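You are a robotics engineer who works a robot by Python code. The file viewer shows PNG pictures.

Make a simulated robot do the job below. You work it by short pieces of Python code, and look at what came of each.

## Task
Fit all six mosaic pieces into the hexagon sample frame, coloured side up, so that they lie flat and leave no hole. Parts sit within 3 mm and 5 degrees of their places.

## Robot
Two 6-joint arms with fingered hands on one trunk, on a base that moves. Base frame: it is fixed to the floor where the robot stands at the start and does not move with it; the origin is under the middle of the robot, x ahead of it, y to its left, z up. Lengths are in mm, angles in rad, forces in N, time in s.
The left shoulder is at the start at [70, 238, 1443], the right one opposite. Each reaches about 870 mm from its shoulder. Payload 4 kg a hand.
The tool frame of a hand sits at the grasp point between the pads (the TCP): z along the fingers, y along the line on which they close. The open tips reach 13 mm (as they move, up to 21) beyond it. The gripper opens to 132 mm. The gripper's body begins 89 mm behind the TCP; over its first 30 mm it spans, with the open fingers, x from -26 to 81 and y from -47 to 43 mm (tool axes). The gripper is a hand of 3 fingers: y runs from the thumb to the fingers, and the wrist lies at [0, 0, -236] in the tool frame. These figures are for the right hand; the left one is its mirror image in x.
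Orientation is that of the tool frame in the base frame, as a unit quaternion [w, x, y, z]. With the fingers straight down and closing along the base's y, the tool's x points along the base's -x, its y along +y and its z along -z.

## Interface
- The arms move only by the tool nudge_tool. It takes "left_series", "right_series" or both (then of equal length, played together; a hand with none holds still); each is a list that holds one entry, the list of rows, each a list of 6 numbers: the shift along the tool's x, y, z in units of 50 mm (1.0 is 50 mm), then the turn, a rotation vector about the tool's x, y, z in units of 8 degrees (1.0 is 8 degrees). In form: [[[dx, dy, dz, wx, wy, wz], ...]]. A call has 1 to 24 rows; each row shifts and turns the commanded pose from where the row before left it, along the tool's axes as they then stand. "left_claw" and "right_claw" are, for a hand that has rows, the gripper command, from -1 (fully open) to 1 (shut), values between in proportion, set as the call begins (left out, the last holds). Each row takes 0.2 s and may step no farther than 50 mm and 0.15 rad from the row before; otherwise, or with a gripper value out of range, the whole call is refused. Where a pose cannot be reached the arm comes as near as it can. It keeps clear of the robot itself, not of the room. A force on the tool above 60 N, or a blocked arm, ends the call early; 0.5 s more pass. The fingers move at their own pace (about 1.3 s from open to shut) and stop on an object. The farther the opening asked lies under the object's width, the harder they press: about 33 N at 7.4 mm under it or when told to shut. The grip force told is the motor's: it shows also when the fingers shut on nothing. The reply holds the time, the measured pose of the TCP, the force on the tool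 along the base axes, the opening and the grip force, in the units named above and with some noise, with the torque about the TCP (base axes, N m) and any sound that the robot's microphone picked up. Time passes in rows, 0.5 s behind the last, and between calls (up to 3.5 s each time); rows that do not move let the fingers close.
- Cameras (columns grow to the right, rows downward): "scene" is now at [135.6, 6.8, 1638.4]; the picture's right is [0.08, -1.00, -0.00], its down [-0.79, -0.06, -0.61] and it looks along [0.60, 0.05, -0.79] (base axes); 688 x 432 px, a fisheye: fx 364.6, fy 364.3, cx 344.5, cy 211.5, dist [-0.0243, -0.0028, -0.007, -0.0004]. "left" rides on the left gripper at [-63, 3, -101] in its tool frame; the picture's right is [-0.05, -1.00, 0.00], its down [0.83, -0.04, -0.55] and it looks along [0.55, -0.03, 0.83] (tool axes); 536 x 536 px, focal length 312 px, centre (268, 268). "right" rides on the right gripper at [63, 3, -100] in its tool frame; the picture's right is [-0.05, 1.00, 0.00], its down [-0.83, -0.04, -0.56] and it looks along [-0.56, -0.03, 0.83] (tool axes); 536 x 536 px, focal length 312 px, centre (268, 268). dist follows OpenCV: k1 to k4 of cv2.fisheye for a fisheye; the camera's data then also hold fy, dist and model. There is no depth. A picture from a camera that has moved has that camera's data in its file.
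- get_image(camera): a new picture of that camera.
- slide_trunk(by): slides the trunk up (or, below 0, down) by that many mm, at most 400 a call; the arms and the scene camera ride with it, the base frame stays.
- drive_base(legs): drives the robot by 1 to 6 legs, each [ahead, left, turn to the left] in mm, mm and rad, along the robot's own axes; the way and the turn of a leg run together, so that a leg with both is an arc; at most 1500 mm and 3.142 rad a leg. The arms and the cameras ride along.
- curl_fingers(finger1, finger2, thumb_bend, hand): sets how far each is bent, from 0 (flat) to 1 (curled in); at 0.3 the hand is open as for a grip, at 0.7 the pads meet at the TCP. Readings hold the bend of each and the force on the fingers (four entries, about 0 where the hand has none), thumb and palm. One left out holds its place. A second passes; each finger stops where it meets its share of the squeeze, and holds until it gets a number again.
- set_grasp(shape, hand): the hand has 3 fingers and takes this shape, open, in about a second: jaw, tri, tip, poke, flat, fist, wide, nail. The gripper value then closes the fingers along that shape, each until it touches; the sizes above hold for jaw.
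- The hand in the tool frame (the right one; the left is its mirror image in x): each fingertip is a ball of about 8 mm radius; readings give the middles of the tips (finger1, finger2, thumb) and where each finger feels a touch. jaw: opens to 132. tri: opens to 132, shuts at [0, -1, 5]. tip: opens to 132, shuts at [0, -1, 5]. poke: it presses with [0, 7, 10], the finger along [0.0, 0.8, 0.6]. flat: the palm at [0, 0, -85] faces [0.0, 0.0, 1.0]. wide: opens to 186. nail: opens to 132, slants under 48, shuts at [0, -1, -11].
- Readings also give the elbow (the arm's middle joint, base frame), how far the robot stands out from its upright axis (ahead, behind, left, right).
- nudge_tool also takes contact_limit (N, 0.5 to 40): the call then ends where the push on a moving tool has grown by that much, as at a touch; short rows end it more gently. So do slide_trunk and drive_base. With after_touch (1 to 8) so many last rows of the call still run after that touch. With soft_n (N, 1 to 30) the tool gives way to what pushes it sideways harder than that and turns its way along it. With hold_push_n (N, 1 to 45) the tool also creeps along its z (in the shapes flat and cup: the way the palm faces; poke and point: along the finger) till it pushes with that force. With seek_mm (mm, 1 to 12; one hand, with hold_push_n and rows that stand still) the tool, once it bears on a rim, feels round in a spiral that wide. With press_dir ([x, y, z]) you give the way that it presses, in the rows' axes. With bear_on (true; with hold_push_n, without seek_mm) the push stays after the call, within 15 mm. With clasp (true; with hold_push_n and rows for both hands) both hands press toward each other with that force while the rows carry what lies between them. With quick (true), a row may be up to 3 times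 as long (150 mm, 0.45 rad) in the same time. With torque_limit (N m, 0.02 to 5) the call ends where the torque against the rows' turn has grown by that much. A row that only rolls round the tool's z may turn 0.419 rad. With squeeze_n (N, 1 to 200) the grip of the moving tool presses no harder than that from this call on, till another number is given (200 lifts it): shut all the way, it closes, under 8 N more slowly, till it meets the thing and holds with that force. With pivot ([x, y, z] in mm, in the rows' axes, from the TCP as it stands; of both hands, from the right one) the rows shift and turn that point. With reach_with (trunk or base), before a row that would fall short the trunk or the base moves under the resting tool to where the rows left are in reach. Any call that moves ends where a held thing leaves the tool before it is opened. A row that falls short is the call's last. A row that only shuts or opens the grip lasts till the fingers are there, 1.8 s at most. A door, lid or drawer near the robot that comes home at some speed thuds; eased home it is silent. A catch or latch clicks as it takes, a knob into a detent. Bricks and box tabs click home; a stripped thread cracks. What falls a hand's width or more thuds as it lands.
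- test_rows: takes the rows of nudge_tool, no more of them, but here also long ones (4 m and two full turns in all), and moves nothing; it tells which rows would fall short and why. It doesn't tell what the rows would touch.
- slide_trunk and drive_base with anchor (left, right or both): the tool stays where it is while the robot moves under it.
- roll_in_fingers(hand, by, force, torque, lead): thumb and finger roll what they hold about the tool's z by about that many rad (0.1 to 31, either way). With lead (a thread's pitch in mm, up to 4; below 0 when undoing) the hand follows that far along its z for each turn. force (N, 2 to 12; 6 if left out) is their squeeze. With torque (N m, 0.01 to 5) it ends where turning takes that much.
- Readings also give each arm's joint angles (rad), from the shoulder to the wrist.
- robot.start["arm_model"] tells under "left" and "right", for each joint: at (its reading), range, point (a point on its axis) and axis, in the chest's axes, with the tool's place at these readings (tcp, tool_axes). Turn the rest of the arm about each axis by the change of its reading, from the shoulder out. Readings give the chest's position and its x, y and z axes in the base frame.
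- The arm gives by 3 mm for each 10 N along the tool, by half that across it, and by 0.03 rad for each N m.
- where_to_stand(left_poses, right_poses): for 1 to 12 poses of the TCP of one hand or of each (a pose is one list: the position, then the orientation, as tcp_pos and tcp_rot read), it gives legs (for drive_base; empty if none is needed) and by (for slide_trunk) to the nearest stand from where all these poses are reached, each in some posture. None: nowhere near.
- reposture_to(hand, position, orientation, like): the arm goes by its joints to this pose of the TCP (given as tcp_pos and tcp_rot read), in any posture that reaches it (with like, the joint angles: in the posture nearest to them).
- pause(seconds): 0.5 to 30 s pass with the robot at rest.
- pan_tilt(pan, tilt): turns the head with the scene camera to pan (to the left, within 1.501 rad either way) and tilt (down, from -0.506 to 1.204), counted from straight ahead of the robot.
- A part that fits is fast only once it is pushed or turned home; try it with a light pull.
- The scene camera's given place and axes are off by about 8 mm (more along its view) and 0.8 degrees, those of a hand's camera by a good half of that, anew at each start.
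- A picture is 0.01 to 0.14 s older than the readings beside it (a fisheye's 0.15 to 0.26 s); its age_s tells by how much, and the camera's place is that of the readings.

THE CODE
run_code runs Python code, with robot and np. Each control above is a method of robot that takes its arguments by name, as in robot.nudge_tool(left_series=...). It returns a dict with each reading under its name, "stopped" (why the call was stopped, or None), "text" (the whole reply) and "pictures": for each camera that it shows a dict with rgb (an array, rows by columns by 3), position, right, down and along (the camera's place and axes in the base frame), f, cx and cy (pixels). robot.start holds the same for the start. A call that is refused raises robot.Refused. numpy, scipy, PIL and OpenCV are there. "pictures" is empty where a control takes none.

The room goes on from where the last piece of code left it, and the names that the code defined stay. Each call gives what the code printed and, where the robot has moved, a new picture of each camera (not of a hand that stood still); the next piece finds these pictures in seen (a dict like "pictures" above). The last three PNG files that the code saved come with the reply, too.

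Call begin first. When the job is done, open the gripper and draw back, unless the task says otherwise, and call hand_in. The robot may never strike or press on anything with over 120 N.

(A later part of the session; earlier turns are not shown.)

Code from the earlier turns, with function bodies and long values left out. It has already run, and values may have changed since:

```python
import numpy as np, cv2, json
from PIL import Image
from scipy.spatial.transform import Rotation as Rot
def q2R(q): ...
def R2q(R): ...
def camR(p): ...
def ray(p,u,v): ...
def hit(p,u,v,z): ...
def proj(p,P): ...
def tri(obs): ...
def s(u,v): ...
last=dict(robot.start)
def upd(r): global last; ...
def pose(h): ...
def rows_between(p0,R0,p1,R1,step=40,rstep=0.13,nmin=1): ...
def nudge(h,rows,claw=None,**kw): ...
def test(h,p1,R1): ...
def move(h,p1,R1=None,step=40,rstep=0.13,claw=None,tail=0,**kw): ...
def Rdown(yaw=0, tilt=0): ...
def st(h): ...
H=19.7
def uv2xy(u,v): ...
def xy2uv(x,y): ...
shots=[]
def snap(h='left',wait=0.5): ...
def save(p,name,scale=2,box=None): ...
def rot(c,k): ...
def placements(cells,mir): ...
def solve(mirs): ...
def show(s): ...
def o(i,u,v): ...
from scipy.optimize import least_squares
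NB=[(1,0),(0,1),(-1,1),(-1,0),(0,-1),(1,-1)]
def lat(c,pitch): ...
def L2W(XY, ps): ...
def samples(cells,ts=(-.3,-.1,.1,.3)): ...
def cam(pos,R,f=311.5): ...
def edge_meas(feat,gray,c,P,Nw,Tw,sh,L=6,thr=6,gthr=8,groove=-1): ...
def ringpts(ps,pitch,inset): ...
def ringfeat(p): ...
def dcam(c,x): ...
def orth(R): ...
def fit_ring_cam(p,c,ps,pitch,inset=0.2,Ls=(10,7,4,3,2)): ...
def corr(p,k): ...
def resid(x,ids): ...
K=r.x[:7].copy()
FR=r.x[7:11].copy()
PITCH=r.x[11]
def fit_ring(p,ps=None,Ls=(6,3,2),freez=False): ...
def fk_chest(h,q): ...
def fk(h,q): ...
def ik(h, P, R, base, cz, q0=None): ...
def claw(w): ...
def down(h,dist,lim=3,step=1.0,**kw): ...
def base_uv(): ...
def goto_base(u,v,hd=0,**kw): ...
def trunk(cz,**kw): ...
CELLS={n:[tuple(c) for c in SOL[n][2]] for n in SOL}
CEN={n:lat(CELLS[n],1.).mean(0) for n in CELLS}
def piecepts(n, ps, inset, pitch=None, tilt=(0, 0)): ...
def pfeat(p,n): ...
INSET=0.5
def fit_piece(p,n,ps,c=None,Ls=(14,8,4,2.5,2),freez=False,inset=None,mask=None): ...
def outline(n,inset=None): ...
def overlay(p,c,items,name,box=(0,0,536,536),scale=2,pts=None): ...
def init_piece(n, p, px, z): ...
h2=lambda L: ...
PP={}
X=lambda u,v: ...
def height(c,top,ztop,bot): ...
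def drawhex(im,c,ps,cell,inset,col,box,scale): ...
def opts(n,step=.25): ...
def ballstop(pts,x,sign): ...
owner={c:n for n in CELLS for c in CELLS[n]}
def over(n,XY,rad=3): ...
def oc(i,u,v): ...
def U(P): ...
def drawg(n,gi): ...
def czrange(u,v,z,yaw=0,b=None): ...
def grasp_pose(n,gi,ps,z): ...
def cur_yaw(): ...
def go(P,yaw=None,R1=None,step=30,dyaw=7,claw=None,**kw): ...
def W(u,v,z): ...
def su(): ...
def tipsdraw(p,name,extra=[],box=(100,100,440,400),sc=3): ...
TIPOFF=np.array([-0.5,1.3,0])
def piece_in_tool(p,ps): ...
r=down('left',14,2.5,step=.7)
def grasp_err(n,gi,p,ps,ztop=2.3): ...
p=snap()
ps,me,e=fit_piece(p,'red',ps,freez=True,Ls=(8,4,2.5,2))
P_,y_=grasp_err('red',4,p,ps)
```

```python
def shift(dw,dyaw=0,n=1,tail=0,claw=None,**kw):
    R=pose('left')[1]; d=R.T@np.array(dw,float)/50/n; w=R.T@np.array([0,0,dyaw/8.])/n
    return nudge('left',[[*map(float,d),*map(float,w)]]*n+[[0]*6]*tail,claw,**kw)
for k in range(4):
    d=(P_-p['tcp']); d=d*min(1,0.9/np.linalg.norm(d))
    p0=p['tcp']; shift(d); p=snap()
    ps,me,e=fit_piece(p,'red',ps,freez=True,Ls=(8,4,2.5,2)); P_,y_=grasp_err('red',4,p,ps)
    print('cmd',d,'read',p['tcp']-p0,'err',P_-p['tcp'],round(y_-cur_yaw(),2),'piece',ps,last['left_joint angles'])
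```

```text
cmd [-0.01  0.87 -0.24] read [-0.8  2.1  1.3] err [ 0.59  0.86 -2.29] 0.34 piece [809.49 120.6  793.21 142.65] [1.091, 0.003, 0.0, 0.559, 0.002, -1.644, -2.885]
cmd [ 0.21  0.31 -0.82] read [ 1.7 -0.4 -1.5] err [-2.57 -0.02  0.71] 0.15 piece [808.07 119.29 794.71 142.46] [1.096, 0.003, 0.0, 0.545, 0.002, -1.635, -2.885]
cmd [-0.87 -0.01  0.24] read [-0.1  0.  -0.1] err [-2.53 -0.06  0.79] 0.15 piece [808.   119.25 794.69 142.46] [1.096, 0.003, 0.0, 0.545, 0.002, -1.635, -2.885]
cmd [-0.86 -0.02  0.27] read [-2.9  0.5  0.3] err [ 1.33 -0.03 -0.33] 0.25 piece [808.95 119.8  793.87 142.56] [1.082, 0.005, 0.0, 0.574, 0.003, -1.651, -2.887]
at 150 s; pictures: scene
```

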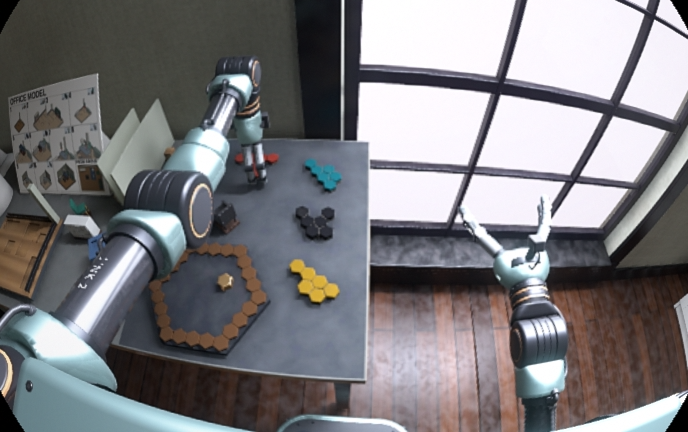

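```python
def grip(w,sq=10):
    r=nudge('left',[[0]*6],claw=claw(w+5),squeeze_n=sq)
    r=nudge('left',[[0]*6]*6,claw=1,squeeze_n=sq)
    print('w',last['left_gripper_width'],'g',last['left_grasp_force'],last['left_finger forces'],last['left_fingertips'],r['stopped']); return r
grip(65)
p=snap(); ps,me,e=fit_piece(p,'red',ps,freez=True,Ls=(8,4,2.5,2)); print(ps,'top in tool',piece_in_tool(p,ps))
shift([0,0,25],n=5); p=snap(); su(); print(last['left_finger forces'],last['left_fingertips'])
tipsdraw(p,'a.png')
```

```text
w 59.7 g 10.1 [3.8, 4.9, 0.0, 0.1, 8.7, 0.1] [[-12.6, 36.7, 4.9], [11.5, 38.2, 5.1], [-0.5, -38.8, 5.0]] None
[808.95 119.77 793.92 142.65] top in tool [ -3.75 -12.54   2.29]
uvz [ 790.41 -166.28  820.7 ] yaw -255.39 tilt [ 0.1  -0.05] F [-0.3, -1.3, -1.5] w 59.7 g 10.0 q [1.084, 0.005, 0.0, 0.649, 0.003, -1.728, -2.885]
[3.9, 4.9, 0.0, 0.0, 8.8, 0.0] [[-12.6, 36.7, 4.9], [11.5, 38.2, 5.1], [-0.5, -38.8, 5.0]]
at 156 s; pictures: scene, left, a.png
```

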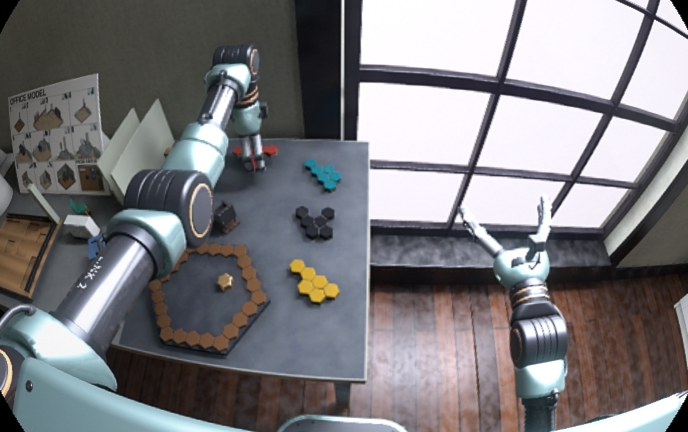

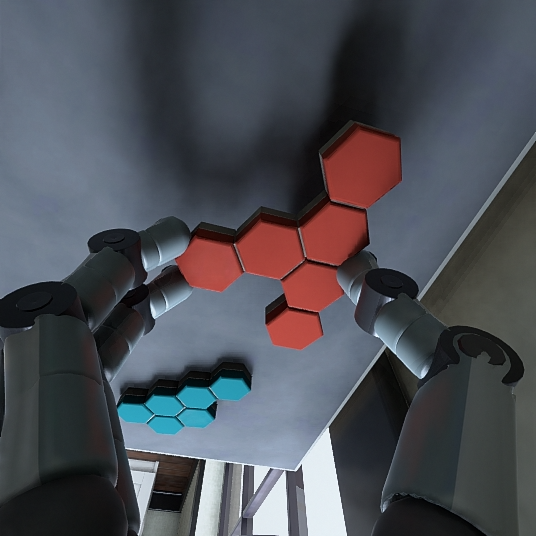

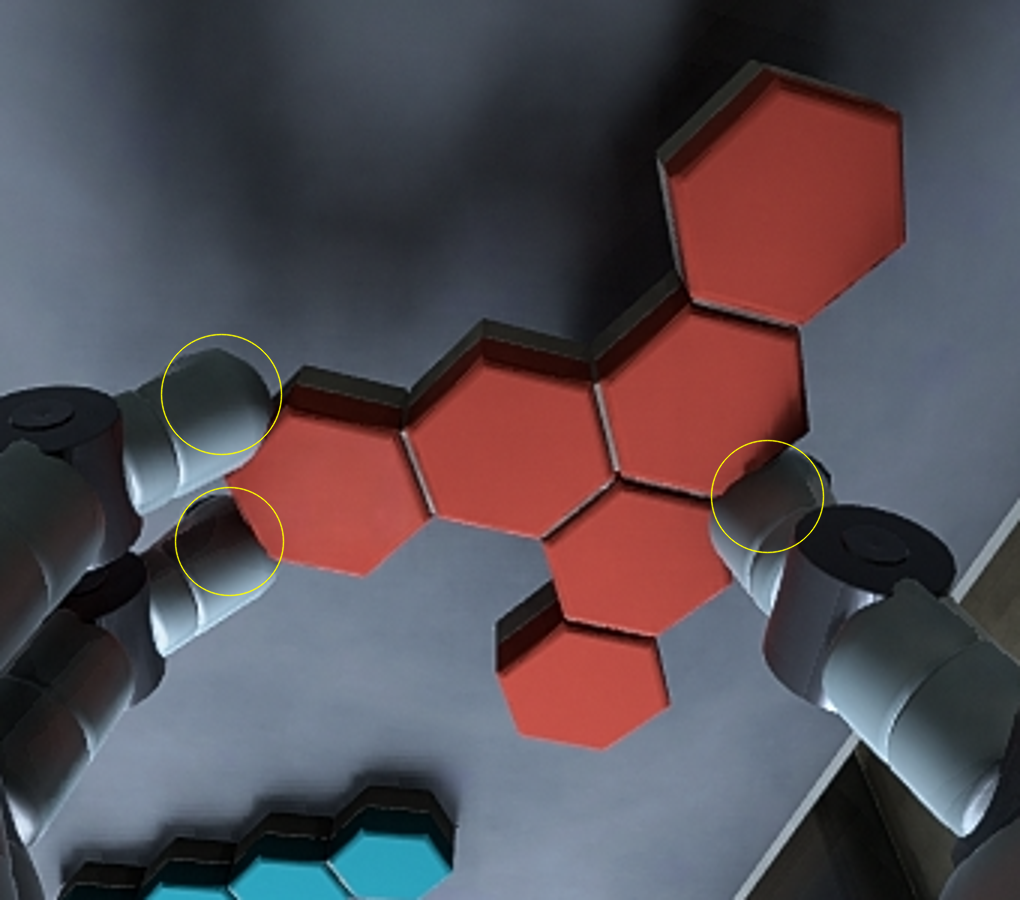

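```python
Z0=np.array([0,0,0,90.])
def T_of(ps):
    T=np.eye(4); T[:3,:3]=Rot.from_euler('z',ps[3]-90,degrees=True).as_matrix(); T[:3,3]=ps[:3]; return T
def Tcam(c):
    T=np.eye(4); T[:3,:3]=orth(camR(c)); T[:3,3]=c['position']; return T
def cam_of(T): return cam(T[:3,3].copy(),T[:3,:3].copy(),K[6])
inv=np.linalg.inv
def fit6(p,n,Tcp,Ls=(4,2.5,2,1.5)):
    # Tcp: piece in camera
    feat,gray=pfeat(p,n); P,Nw,Tw,sh=piecepts(n,Z0,INSET)
    def dT(x):
        T=np.eye(4); T[:3,:3]=Rot.from_rotvec(x[3:]).as_matrix(); T[:3,3]=x[:3]; return T
    for L in Ls:
        c=cam_of(inv(Tcp)); m,nn,ok=edge_meas(feat,gray,c,P,Nw,Tw,sh,L,thr=4)
        v=c['position']-P; ok&=~sh&(np.sum(v*Nw,1)/v[:,2]<.02)
        f=lambda x:np.r_[np.sum((proj(cam_of(inv(Tcp@dT(x))),P[ok])-m[ok])*nn[ok],1),x[3:5]*2]
        r=least_squares(f,np.zeros(6),loss='cauchy',f_scale=.25,x_scale=[1,1,1,.02,.02,.02]); Tcp=Tcp@dT(r.x)
    return Tcp,(m,nn,ok),float(np.median(np.abs(r.fun)).round(2))
def Ttool(p):
    T=np.eye(4); T[:3,:3]=p['R']; T[:3,3]=p['tcp']; return T
def desc(T):
    return np.r_[T[:3,3],np.degrees(np.arctan2(T[1,0],T[0,0])),np.degrees(T[:2,2])]
pg=shots[-2]; Tcp0=inv(Tcam(corr(pg,K)))@T_of(ps)
a,me,e=fit6(pg,'red',Tcp0); print('on table',desc(Tcam(corr(pg,K))@a),me[2].sum(),e)
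HELD,me,e=fit6(p,'red',Tcp0); print('lifted, change',desc(inv(Tcp0)@HELD),me[2].sum(),e)
def retreat_far():
    u,v,z=U(pose('left')[0])
    go(W(min(u,780),v,850)); trunk(1235,anchor='left')
    go(W(740,v,885)); trunk(1400,anchor='left'); su()
retreat_far()
go(W(700,-190,900)); go(W(520,-170,900)); su()
Pt,yt=grasp_pose('red',4,[*L2W(CEN['red']*PITCH,FR)[0],FR[3]],850); print(U(Pt),yt)
go(W(480,-150,880),yt); su()
p=snap(); a,me,e=fit6(p,'red',HELD); print('change',desc(inv(HELD)@a),me[2].sum(),e); HELD=a
```

```text
on table [808.92 119.76 793.97  52.7   -0.09  -0.08] 64 0.06
lifted, change [-0.01  0.04 -0.02  0.06 -0.02  0.23] 64 0.08
chest [236.1, -344.8, 1235.5] None
chest [236.1, -345.1, 1398.7] None
uvz [ 742.53 -164.74  884.5 ] yaw -255.39 tilt [-0.04  0.41] F [0.5, -0.5, -1.3] w 59.6 g 9.7 q [0.855, 0.005, 0.0, 0.525, -0.005, -1.377, -2.885]
uvz [ 520.28 -170.78  899.4 ] yaw -255.39 tilt [-0.15 -0.05] F [-0.3, -0.3, -0.9] w 59.3 g 10.0 q [0.012, -0.007, 0.0, 1.836, -0.005, -1.852, -2.883]
[ 439.65 -169.7   850.  ] -16.380739260891005
uvz [ 479.56 -149.83  878.8 ] yaw -16.03 tilt [ 0.   -0.11] F [0.5, 0.0, -1.3] w 59.3 g 10.6 q [-0.124, 0.077, 0.0, 1.909, 0.079, -1.785, 1.321]
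change [ 0.45 -0.21 -0.37  0.05  0.39  0.44] 65 0.1
at 173 s; pictures: scene, right, left
```

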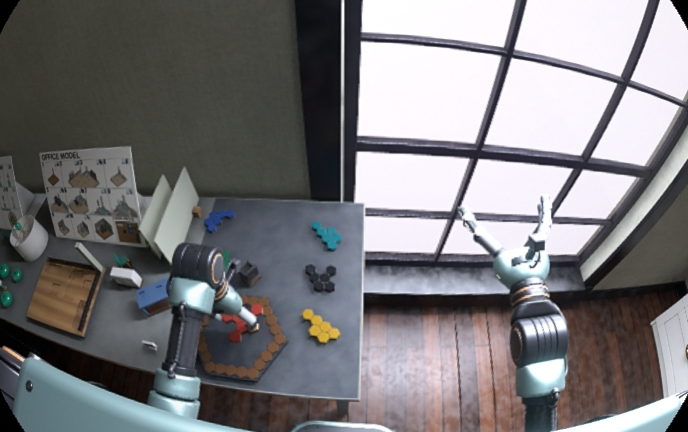

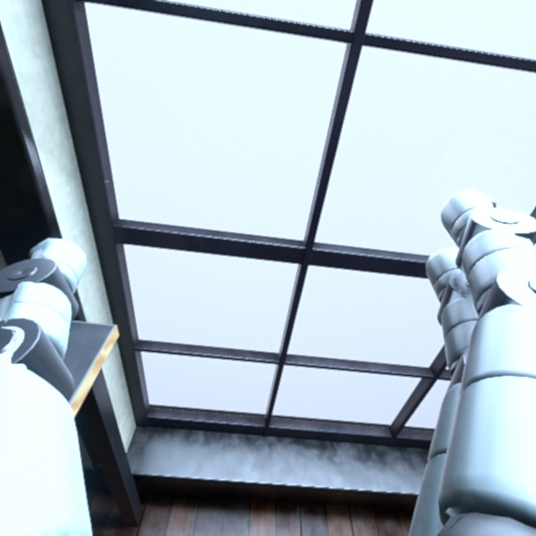

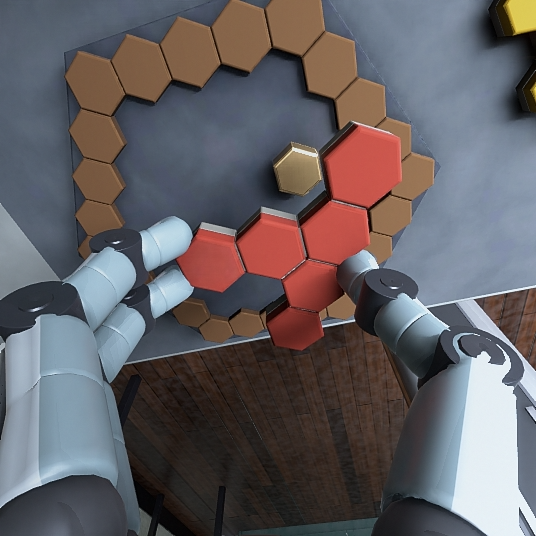

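```python
placed={}   # name -> pose in frame coords (T)
def prism_mask(c,T,cells_xy,h=13,dil=4,rad=15.1):
    M=np.zeros((536,536),np.uint8); a=np.radians(np.arange(30,390,60))
    for xy in cells_xy:
        V=np.c_[xy[0]+rad*np.cos(a),xy[1]+rad*np.sin(a),np.zeros(6)]; V=np.r_[V,V-[0,0,h]]
        V=V@T[:3,:3].T+T[:3,3]
        if ((V-c['position'])@c['along']).min()<10: continue
        cv2.fillConvexPoly(M,cv2.convexHull(proj(c,V).round().astype(np.int32)),1)
    return cv2.dilate(M,np.ones((2*dil+1,)*2,np.uint8))>0 if dil else M>0
def pxy(n): return (lat(CELLS[n],1.)-CEN[n])*PITCH
def Tnom(n,z=8.):
    T=np.eye(4); T[:3,3]=[*(CEN[n]*PITCH),z]; return T
def at(M,m): return M[np.clip(m[:,1].round(),0,535).astype(int),np.clip(m[:,0].round(),0,535).astype(int)]
FCORR=np.eye(4)
def frame_cam(p,held=None,Ls=(8,5,3,2,1.5)):
    # camera pose in frame coordinates
    T0=inv(T_of(FR))@Tcam(corr(p,K)); c=cam_of(T0); feat,gray=ringfeat(p); P,Nw,Tw,sh=ringpts(Z0,PITCH,.2)
    im=cv2.blur(p['rgb'],(3,3)).astype(float)+1
    brown=(im[...,0]/im[...,1]>1.15)&(im[...,0]/im[...,1]<1.75)&(im[...,1]/im[...,2]>1.05)&(im[...,1]/im[...,2]<1.9)&(im[...,0]>35)
    for L in Ls:
        M=np.zeros((536,536),bool)
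        if held is not None: M|=prism_mask(c,Tcam(c)@held[1],pxy(held[0]))
        for k,T in placed.items(): M|=prism_mask(c,T,pxy(k),dil=3)
        M|=prism_mask(c,T_of([0,0,8,90]),[lat((2,-1),PITCH)],dil=3)
        m,n,ok=edge_meas(feat,gray,c,P,Nw,Tw,sh,L)
        ok&=(P-c['position'])@c['along']>20
        facing=np.sum((c['position']-P)*Nw,1)>0
        ok&=(sh|~facing)&~at(M,m)&at(brown,m-n*3)&(~sh|at(brown,m+n*3))
        def f(x):
            c2=dcam(c,x); return np.r_[np.sum((proj(c2,P[ok])-m[ok])*n[ok],1),Rot.from_matrix(camR(c2)@T0[:3,:3].T).as_rotvec()[:2]*60]
        r=least_squares(f,np.zeros(6),loss='soft_l1' if L>3 else 'cauchy',f_scale=.4,x_scale=[1,1,1,.005,.005,.005]); c=dcam(c,r.x)
    return c,(m,n,ok),float(np.median(np.abs(r.fun)).round(2))
def draw_frame(p,c,items,name='a.png',box=(0,0,536,536),scale=2,pts=None):
    im=np.array(Image.fromarray(p['rgb'][box[1]:box[3],box[0]:box[2]]).resize((int((box[2]-box[0])*scale),int((box[3]-box[1])*scale)),Image.BICUBIC))
    Tp=lambda a:tuple(int(x) for x in np.clip(np.round(((a-box[:2]+.5)*scale-.5)*16),-1e6,1e6))
    for n,T,dz,col in items:
        for s_ in outline(n):
            a=proj(c,np.c_[s_,[dz,dz]]@T[:3,:3].T+T[:3,3]); cv2.line(im,Tp(a[0]),Tp(a[1]),col,1,cv2.LINE_AA,4)
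    if pts is not None:
        for a in pts: cv2.circle(im,Tp(a),28,(255,0,255),-1,cv2.LINE_AA,4)
    Image.fromarray(im).save(name)
def meas(n,refit=True,draw=None,quiet=False,wait=0.5):
    global HELD,MS
    p=snap(wait=wait); me2=None; e2=0
    if refit: HELD,me2,e2=fit6(p,n,HELD,Ls=(3,2,1.5))
    c,me,e=frame_cam(p,(n,HELD)); T=Tcam(c)@HELD; d=desc(inv(Tnom(n))@T)
    MS=dict(p=p,c=c,T=T,d=d)
    if not quiet: print(n,'XYZ,yaw,tilt',d,'ring',me[2].sum(),e,'pc',None if me2 is None else me2[2].sum(),e2,'F',last['left_contact_force'],'tcp',p['tcp'])
    if draw: draw_frame(p,c,[(n,T,0,(0,255,0)),(n,Tnom(n),-8,(255,255,0))],draw,pts=me[0][me[2]])
    return d
def f2w(v):
    return T_of(FR)[:3,:3]@np.array(v,float)
def moveto(n,tgt,level=True,nrows=None,gain=1.,**kw):
    # bring the held piece from its measured pose to tgt=(X,Y,Z,yaw) relative to its place
    Tt=Tnom(n)@T_of([tgt[0],tgt[1],tgt[2],90+tgt[3]]); T=MS['T'].copy()
    if not level: T[:3,:3]=Rot.from_euler('z',MS['d'][3],degrees=True).as_matrix()
    A=Tcam(corr(MS['p'],K))@inv(Tcam(MS['c'])); D=A@Tt@inv(T)@inv(A); T0=Ttool(MS['p']); T1=D@T0
    p1=T0[:3,3]+(T1[:3,3]-T0[:3,3])*gain
    return nudge('left',rows_between(T0[:3,3],T0[:3,:3],p1,T1[:3,:3],step=12,rstep=.1,nmin=nrows or 1),**kw)
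d=meas('red',draw='a.png')
moveto('red',(-3,2,25,0)); d=meas('red',draw='b.png')
```

```text
red XYZ,yaw,tilt [-18.47  39.2   68.88   0.57   0.3    0.86] ring 206 0.1 pc 65 0.11 F [-0.4, 0.3, -0.5] tcp [502.   20.8 878.8]
red XYZ,yaw,tilt [-1.35  2.84 25.5   0.13 -0.18 -0.22] ring 105 0.08 pc 67 0.12 F [0.1, 0.0, -0.4] tcp [473.3  -7.7 835.2]
at 176 s; pictures: scene, left, a.png, b.png
```

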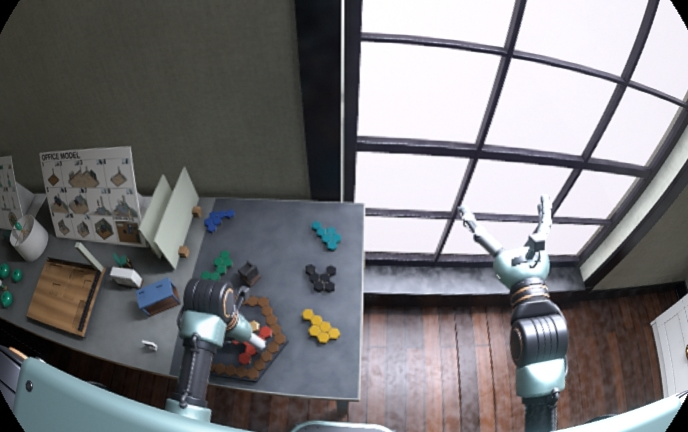

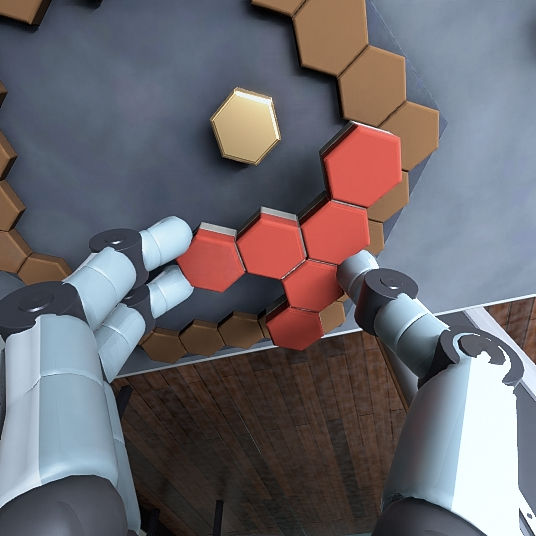

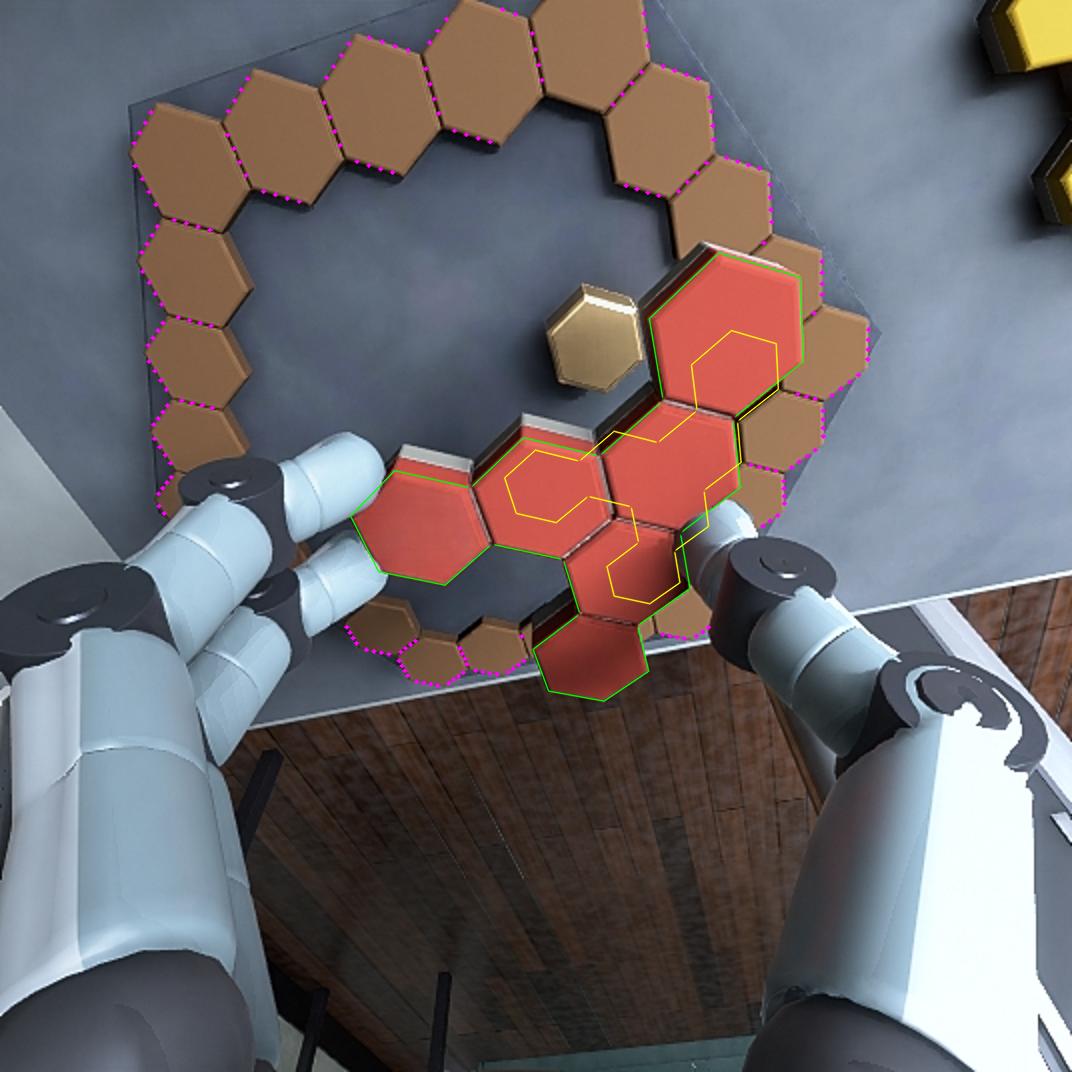

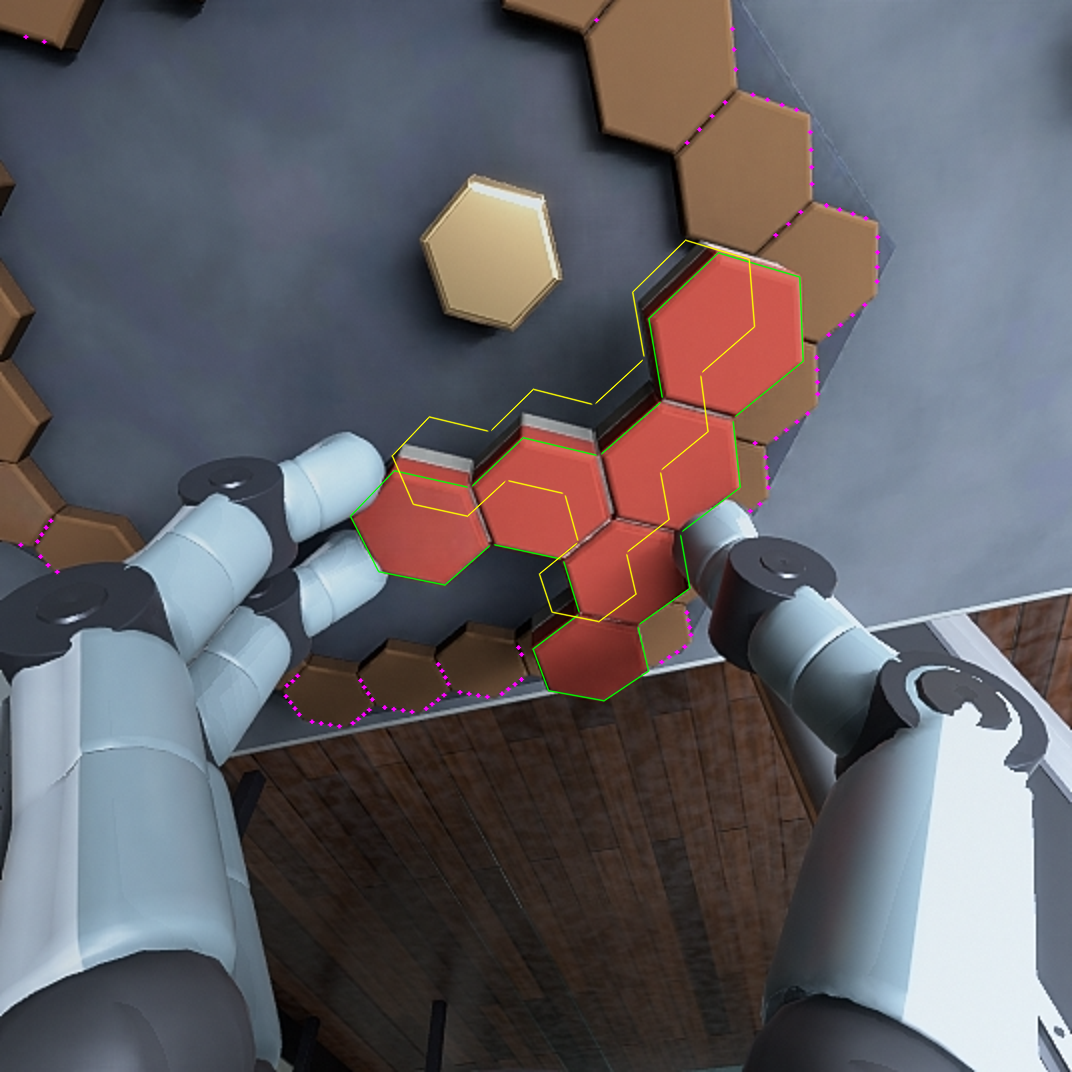

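```python
tgt=np.array([-2.2,1.25,9.])
d=MS['d']; shift(f2w(tgt-d[:3]),n=4); d=meas('red')
for k in range(6):
    e=tgt-d[:3]; e[2]=0; cmd=e*.7
    shift(f2w(cmd)); d0=d; d=meas('red',quiet=True); print('cmd',cmd,'got',d[:3]-d0[:3],'now',d,last['left_joint angles'])
```

```text
red XYZ,yaw,tilt [-2.4   1.81  8.48  0.13 -0.16 -0.3 ] ring 114 0.1 pc 65 0.09 F [-0.2, -0.7, -1.3] tcp [471.8  -7.4 819. ]
cmd [ 0.14 -0.39  0.  ] got [0.11 0.01 0.07] now [-2.29  1.82  8.55  0.13 -0.13 -0.33] [-0.255, 0.014, 0.0, 1.838, 0.019, -1.567, 1.286]
cmd [ 0.06 -0.4   0.  ] got [ 0.15 -1.24 -0.01] now [-2.14  0.59  8.54  0.14 -0.19 -0.25] [-0.258, 0.012, 0.0, 1.841, 0.019, -1.567, 1.286]
cmd [-0.04  0.46  0.  ] got [0.04 0.03 0.03] now [-2.11  0.62  8.57  0.15 -0.22 -0.27] [-0.258, 0.012, 0.0, 1.841, 0.019, -1.567, 1.286]
cmd [-0.07  0.44  0.  ] got [-0.92  0.68  0.05] now [-3.02  1.3   8.61  0.16 -0.17 -0.37] [-0.255, 0.016, 0.0, 1.84, 0.023, -1.567, 1.286]
cmd [ 0.57 -0.04  0.  ] got [ 1.05 -0.2  -0.04] now [-1.97  1.1   8.57  0.11 -0.11 -0.31] [-0.257, 0.012, 0.0, 1.84, 0.017, -1.567, 1.286]
cmd [-0.16  0.11  0.  ] got [0.06 0.05 0.08] now [-1.91  1.15  8.65  0.18 -0.22 -0.34] [-0.257, 0.012, 0.0, 1.84, 0.017, -1.567, 1.286]
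at 183 s; pictures: scene, left
```

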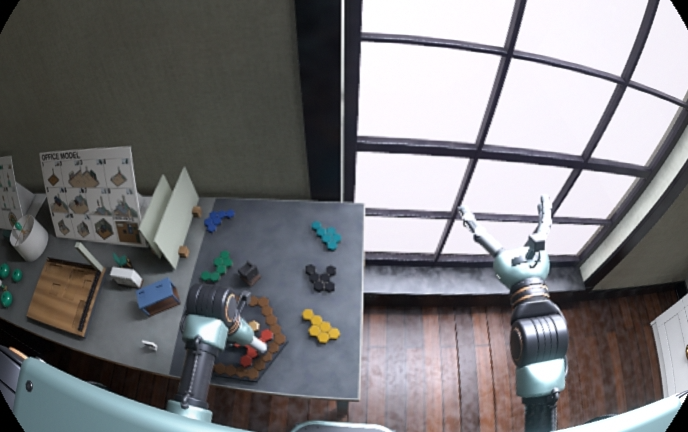

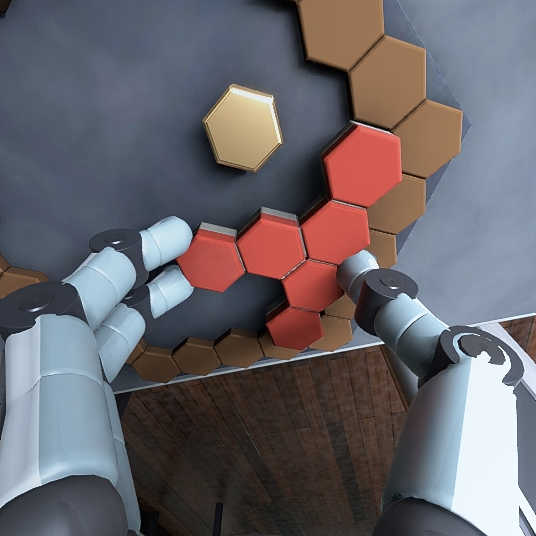

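```python
for k in range(4):
    r=down('left',2.1,3,step=.7); d=meas('red'); print('  across',round(d[0]*.5+d[1]*.866,2),r['stopped'],last['left_finger forces'])
    if r['stopped'] or d[2]<2.2: break
```

```text
red XYZ,yaw,tilt [-1.94  1.78  5.21  0.14 -0.16 -0.31] ring 118 0.14 pc 66 0.09 F [0.6, -0.5, -1.4] tcp [473.9  -7.6 815.9]
  across 0.57 None [4.1, 5.2, 0.0, 0.0, 9.4, 0.0]
red XYZ,yaw,tilt [-1.92  2.19  3.25  0.12 -0.64 -1.65] ring 119 0.15 pc 61 0.11 F [0.6, 0.3, 0.0] tcp [473.3  -7.1 813.1]
  across 0.94 None [4.2, 5.3, 0.1, 0.1, 9.5, 0.1]
red XYZ,yaw,tilt [-1.79  1.61  3.07  0.11 -0.65 -1.21] ring 119 0.14 pc 61 0.11 F [-0.9, -0.5, -0.1] tcp [473.1  -7.9 811.9]
  across 0.5 stopped in row 4 (left hand): the force on the tool changed by as much as was asked; the commanded pose now lies on the row's line, as far along as the tool got [4.3, 5.3, 0.1, 0.0, 10.2, 0.0]
at 188 s; pictures: scene, left
```

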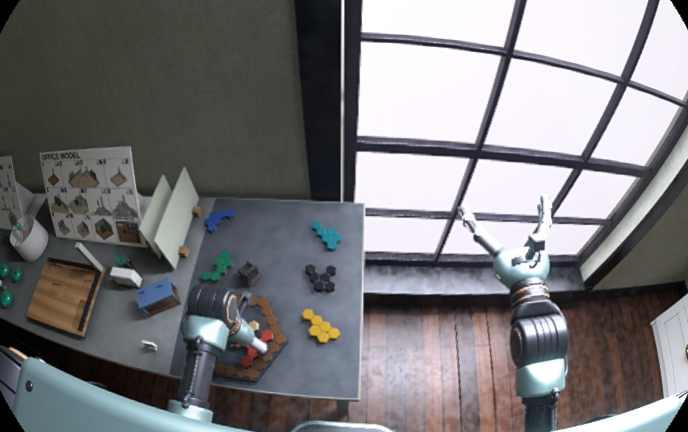

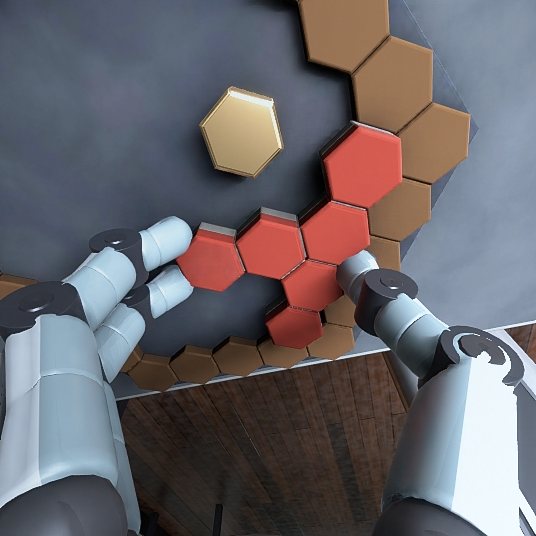

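```python
e60=np.array([.5,.866,0]); e150=np.array([-.866,.5,0])
for k in range(3):
    shift(f2w(-e60*.45)); d=meas('red'); print('  across',round(d[:3]@e60,2),last['left_finger forces'])
    if d[:3]@e60<0.15: break
r=down('left',2.1,3,step=.7); d=meas('red',draw='a.png'); print('  across',round(d[:3]@e60,2),r['stopped'],last['left_finger forces'])
```

```text
red XYZ,yaw,tilt [-2.67  2.24  3.26 -0.01 -0.48 -1.13] ring 120 0.16 pc 61 0.11 F [-0.5, 0.9, -0.4] tcp [473.4  -6.3 813.4]
  across 0.61 [4.3, 5.1, 0.0, 0.0, 10.0, 0.0]
red XYZ,yaw,tilt [-2.7   2.23  3.23  0.   -0.44 -1.19] ring 119 0.16 pc 61 0.11 F [-0.6, 0.0, -0.8] tcp [473.4  -6.3 813.3]
  across 0.58 [4.2, 5.3, 0.0, 0.0, 9.8, 0.0]
red XYZ,yaw,tilt [-3.26  1.2   2.93  0.17 -0.39 -0.42] ring 120 0.16 pc 66 0.11 F [1.0, 0.8, 1.6] tcp [472.5  -7.8 813.9]
  across -0.59 [4.4, 5.3, 0.1, 0.1, 12.1, 0.0]
red XYZ,yaw,tilt [-2.85  0.93  2.99  0.08  0.17 -0.34] ring 119 0.16 pc 66 0.1 F [-0.2, 1.1, 1.6] tcp [472.3  -7.9 814.3]
  across -0.62 stopped in row 3 (left hand): the force on the tool changed by as much as was asked; the commanded pose now lies on the row's line, as far along as the tool got [4.2, 6.1, 0.0, 0.1, 11.7, 0.0]
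at 192 s; pictures: scene, a.png
```

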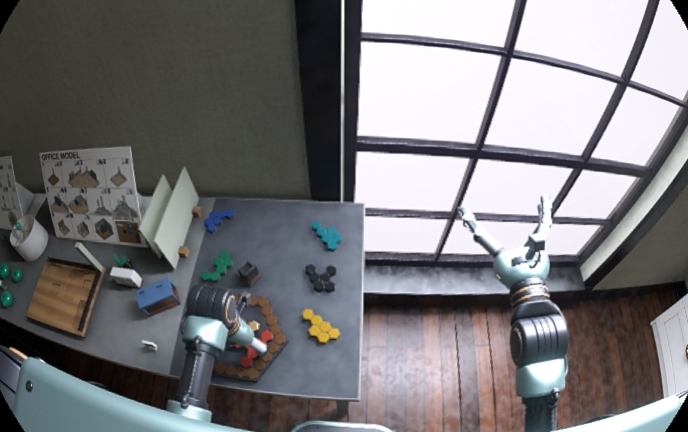

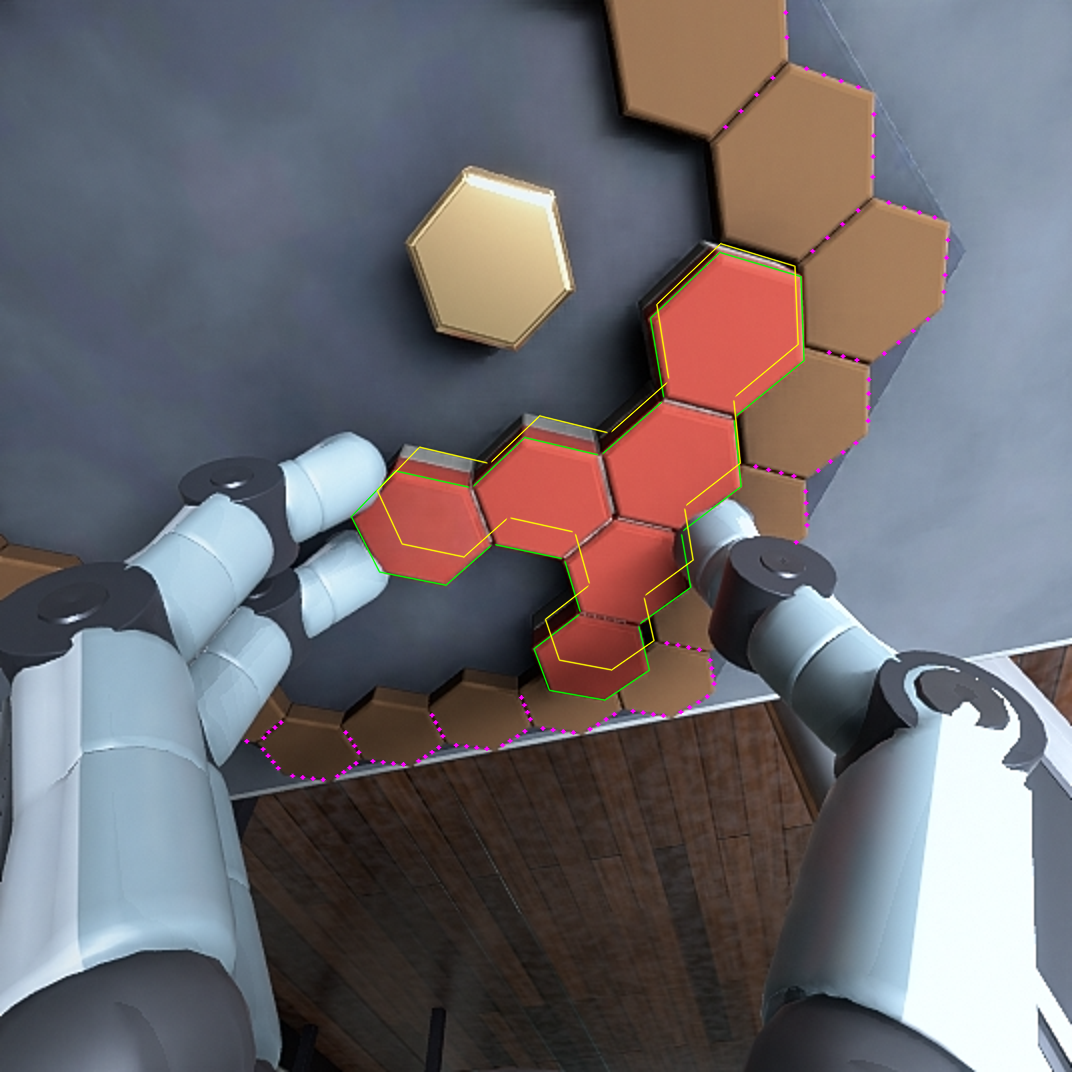

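```python
shift(f2w(-e150*2.8+e60*.4+[0,0,.3]),n=4,contact_limit=5); d=meas('red'); print('  across',round(d[:3]@e60,2),'along',round(d[:3]@e150,2),last['stopped'],last['left_finger forces'])
```

```text
red XYZ,yaw,tilt [-0.23 -0.03  3.1   0.14  0.38  0.01] ring 115 0.13 pc 66 0.09 F [-0.3, -0.8, -0.2] tcp [471.8  -9.6 812.7]
  across -0.14 along 0.18 None [3.9, 5.9, 0.1, 0.0, 10.2, 0.1]
at 194 s; pictures: scene
```

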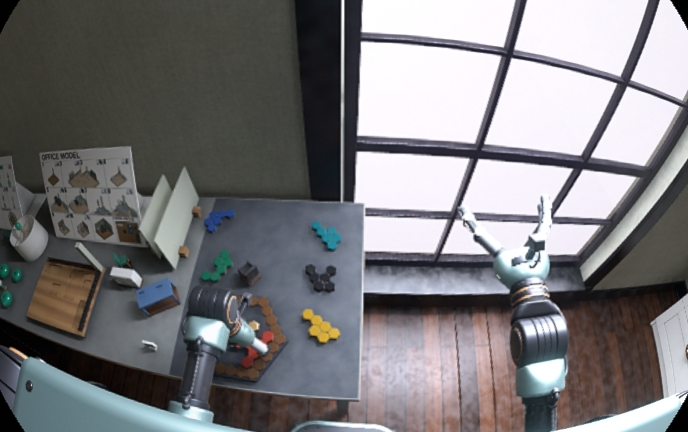

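```python
def fit_placed(p,c,n,T0=None,Ls=(5,3,2),freez=True,excl=None):
    T0=placed.get(n,Tnom(n)) if T0 is None else T0
    M=np.zeros((536,536),bool)
    if excl is not None: M|=excl
    ps=np.r_[T0[:3,3],90+desc(T0)[3]]
    ps,me,e=fit_piece(p,n,ps,c=c,Ls=Ls,freez=freez,mask=M)
    return T_of(ps),me,e
r=nudge('left',[[0]*6]*3,claw=claw(72)); print(r['stopped'],[l for l in r['text'].split('\n') if 'sound' in l or 'heard' in l])
shift([0,0,30],n=5); p=snap()
placed['red']=Tnom('red')
c,me,e=frame_cam(p); T,me2,e2=fit_placed(p,c,'red'); print(desc(inv(Tnom('red'))@T),me2[2].sum(),e2)
a,me3,e3=fit6(p,'red',inv(Tcam(c))@T); print(desc(inv(Tnom('red'))@Tcam(c)@a),e3)
placed['red']=T
draw_frame(p,c,[('red',T,0,(0,255,0))],'a.png',box=(100,50,450,400),scale=3)
```

```text
None []
[-0.3  -0.08 -0.17  0.81  0.    0.  ] 75 0.07
[-0.27 -0.11 -0.24  0.72  0.3  -0.06] 0.06
at 197 s; pictures: scene, left, a.png
```

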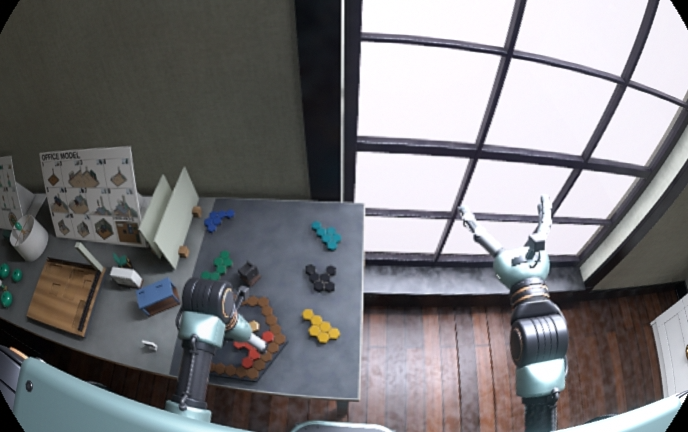

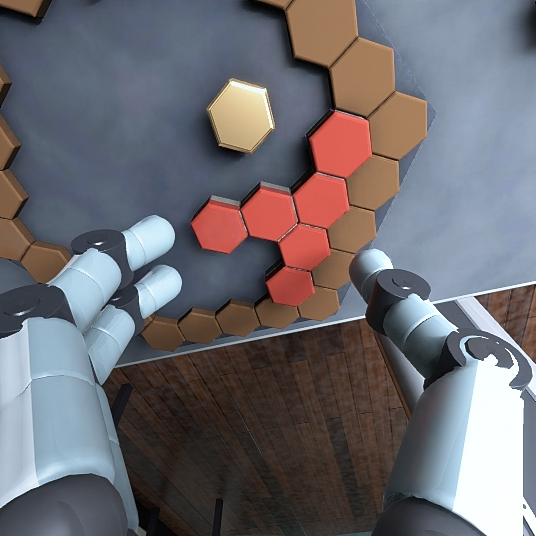

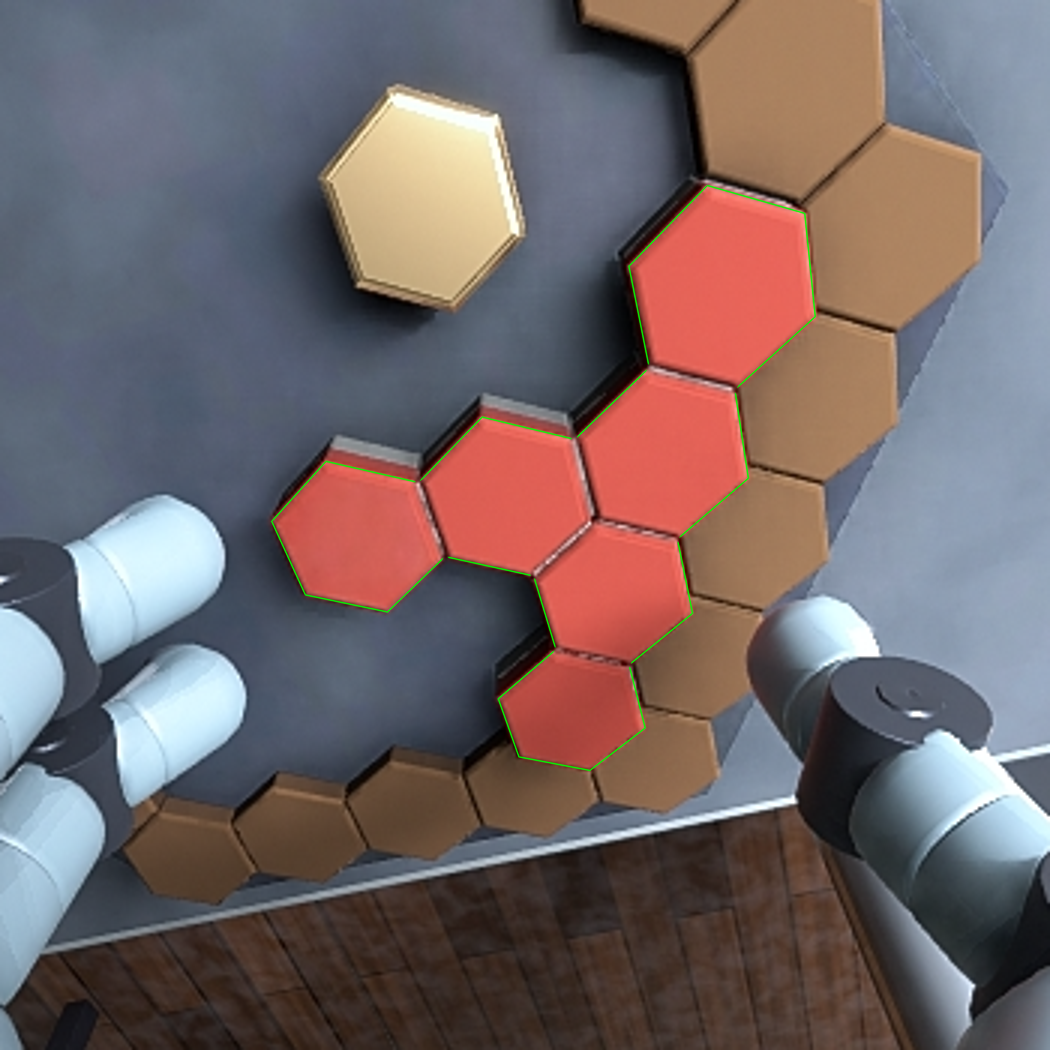

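```python
from scipy.optimize import linprog
def constraints(n,obst=None,g0=.4):
    A=[];b=[];lab=[]
    for c in CELLS[n]:
        for d in NB:
            o_=owner[(c[0]+d[0],c[1]+d[1])]
            if o_==n or (o_ not in('rim','PEG') and o_ not in placed): continue
            if obst is not None and o_ not in obst: continue
            nn=lat(d,1.); t=np.array([-nn[1],nn[0]])
            for s_ in(-1,1):
                q=lat(c,PITCH)+nn*PITCH/2+t*s_*7.2; r_=q-CEN[n]*PITCH; gap=g0 if o_=='rim' else 2*g0
                if o_ in placed:
                    dd=desc(inv(Tnom(o_))@placed[o_]); r2=q-CEN[o_]*PITCH
                    gap+=nn@(dd[:2]+np.radians(dd[3])*np.array([-r2[1],r2[0]]))
                A.append([nn[0],nn[1],np.radians(1)*(nn@np.array([-r_[1],r_[0]]))]); b.append(gap); lab.append(o_)
    return np.array(A),np.array(b),lab
def best(n,obst=None,lim=3):
    A,b,_=constraints(n,obst); r=linprog([0,0,0,-1],A_ub=np.c_[A,np.ones(len(A))],b_ub=b,bounds=[(-lim,lim),(-lim,lim),(-1.5,1.5),(None,None)]); return r.x
def gaps(n,d):
    A,b,lab=constraints(n); g=b-A@np.array([d[0],d[1],d[3]])
    return {k:round(float(min(x for x,l in zip(g,lab) if l==k)),2) for k in set(lab)}
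print('black best',best('black'))
go(W(520,-170,890),-136.4,claw=claw(82))
goto_base(100,-535)
P_,y_=grasp_pose('black',3,PP['black'],850); print(U(P_),y_,czrange(*U(P_),y_),czrange(*U(P_)[:2],797,y_))
go(P_+[0,0,10],y_); trunk(1360,anchor='left'); su()
p=snap(); ps,me,e=fit_piece(p,'black',[*PP['black'][:2],793,PP['black'][3]],freez=True,Ls=(20,14,8,4,2.5,2)); print(ps,me[2].sum(),e)
overlay(p,corr(p,K),[('black',ps,(0,255,0))],'a.png',box=(100,50,450,400),scale=3,pts=me[0][me[2]])
```

```text
black best [-0.2  -0.12 -0.    0.2 ]
base [  99.59 -529.35    0.07] None
[ 653.7  -321.74  850.  ] -136.4065485458833 (1280, 1480) (1220, 1440)
chest [275.9, -466.9, 1361.2] None
uvz [ 653.02 -320.38  861.8 ] yaw -136.26 tilt [-0.1  -0.06] F [0.2, -0.7, -1.1] w 79.5 g 0.1 q [0.44, -0.051, 0.0, 1.271, -0.047, -1.709, -0.785]
[711.81 -82.97 793.57 -38.69] 66 0.21
at 206 s; pictures: scene, right, left, a.png
```

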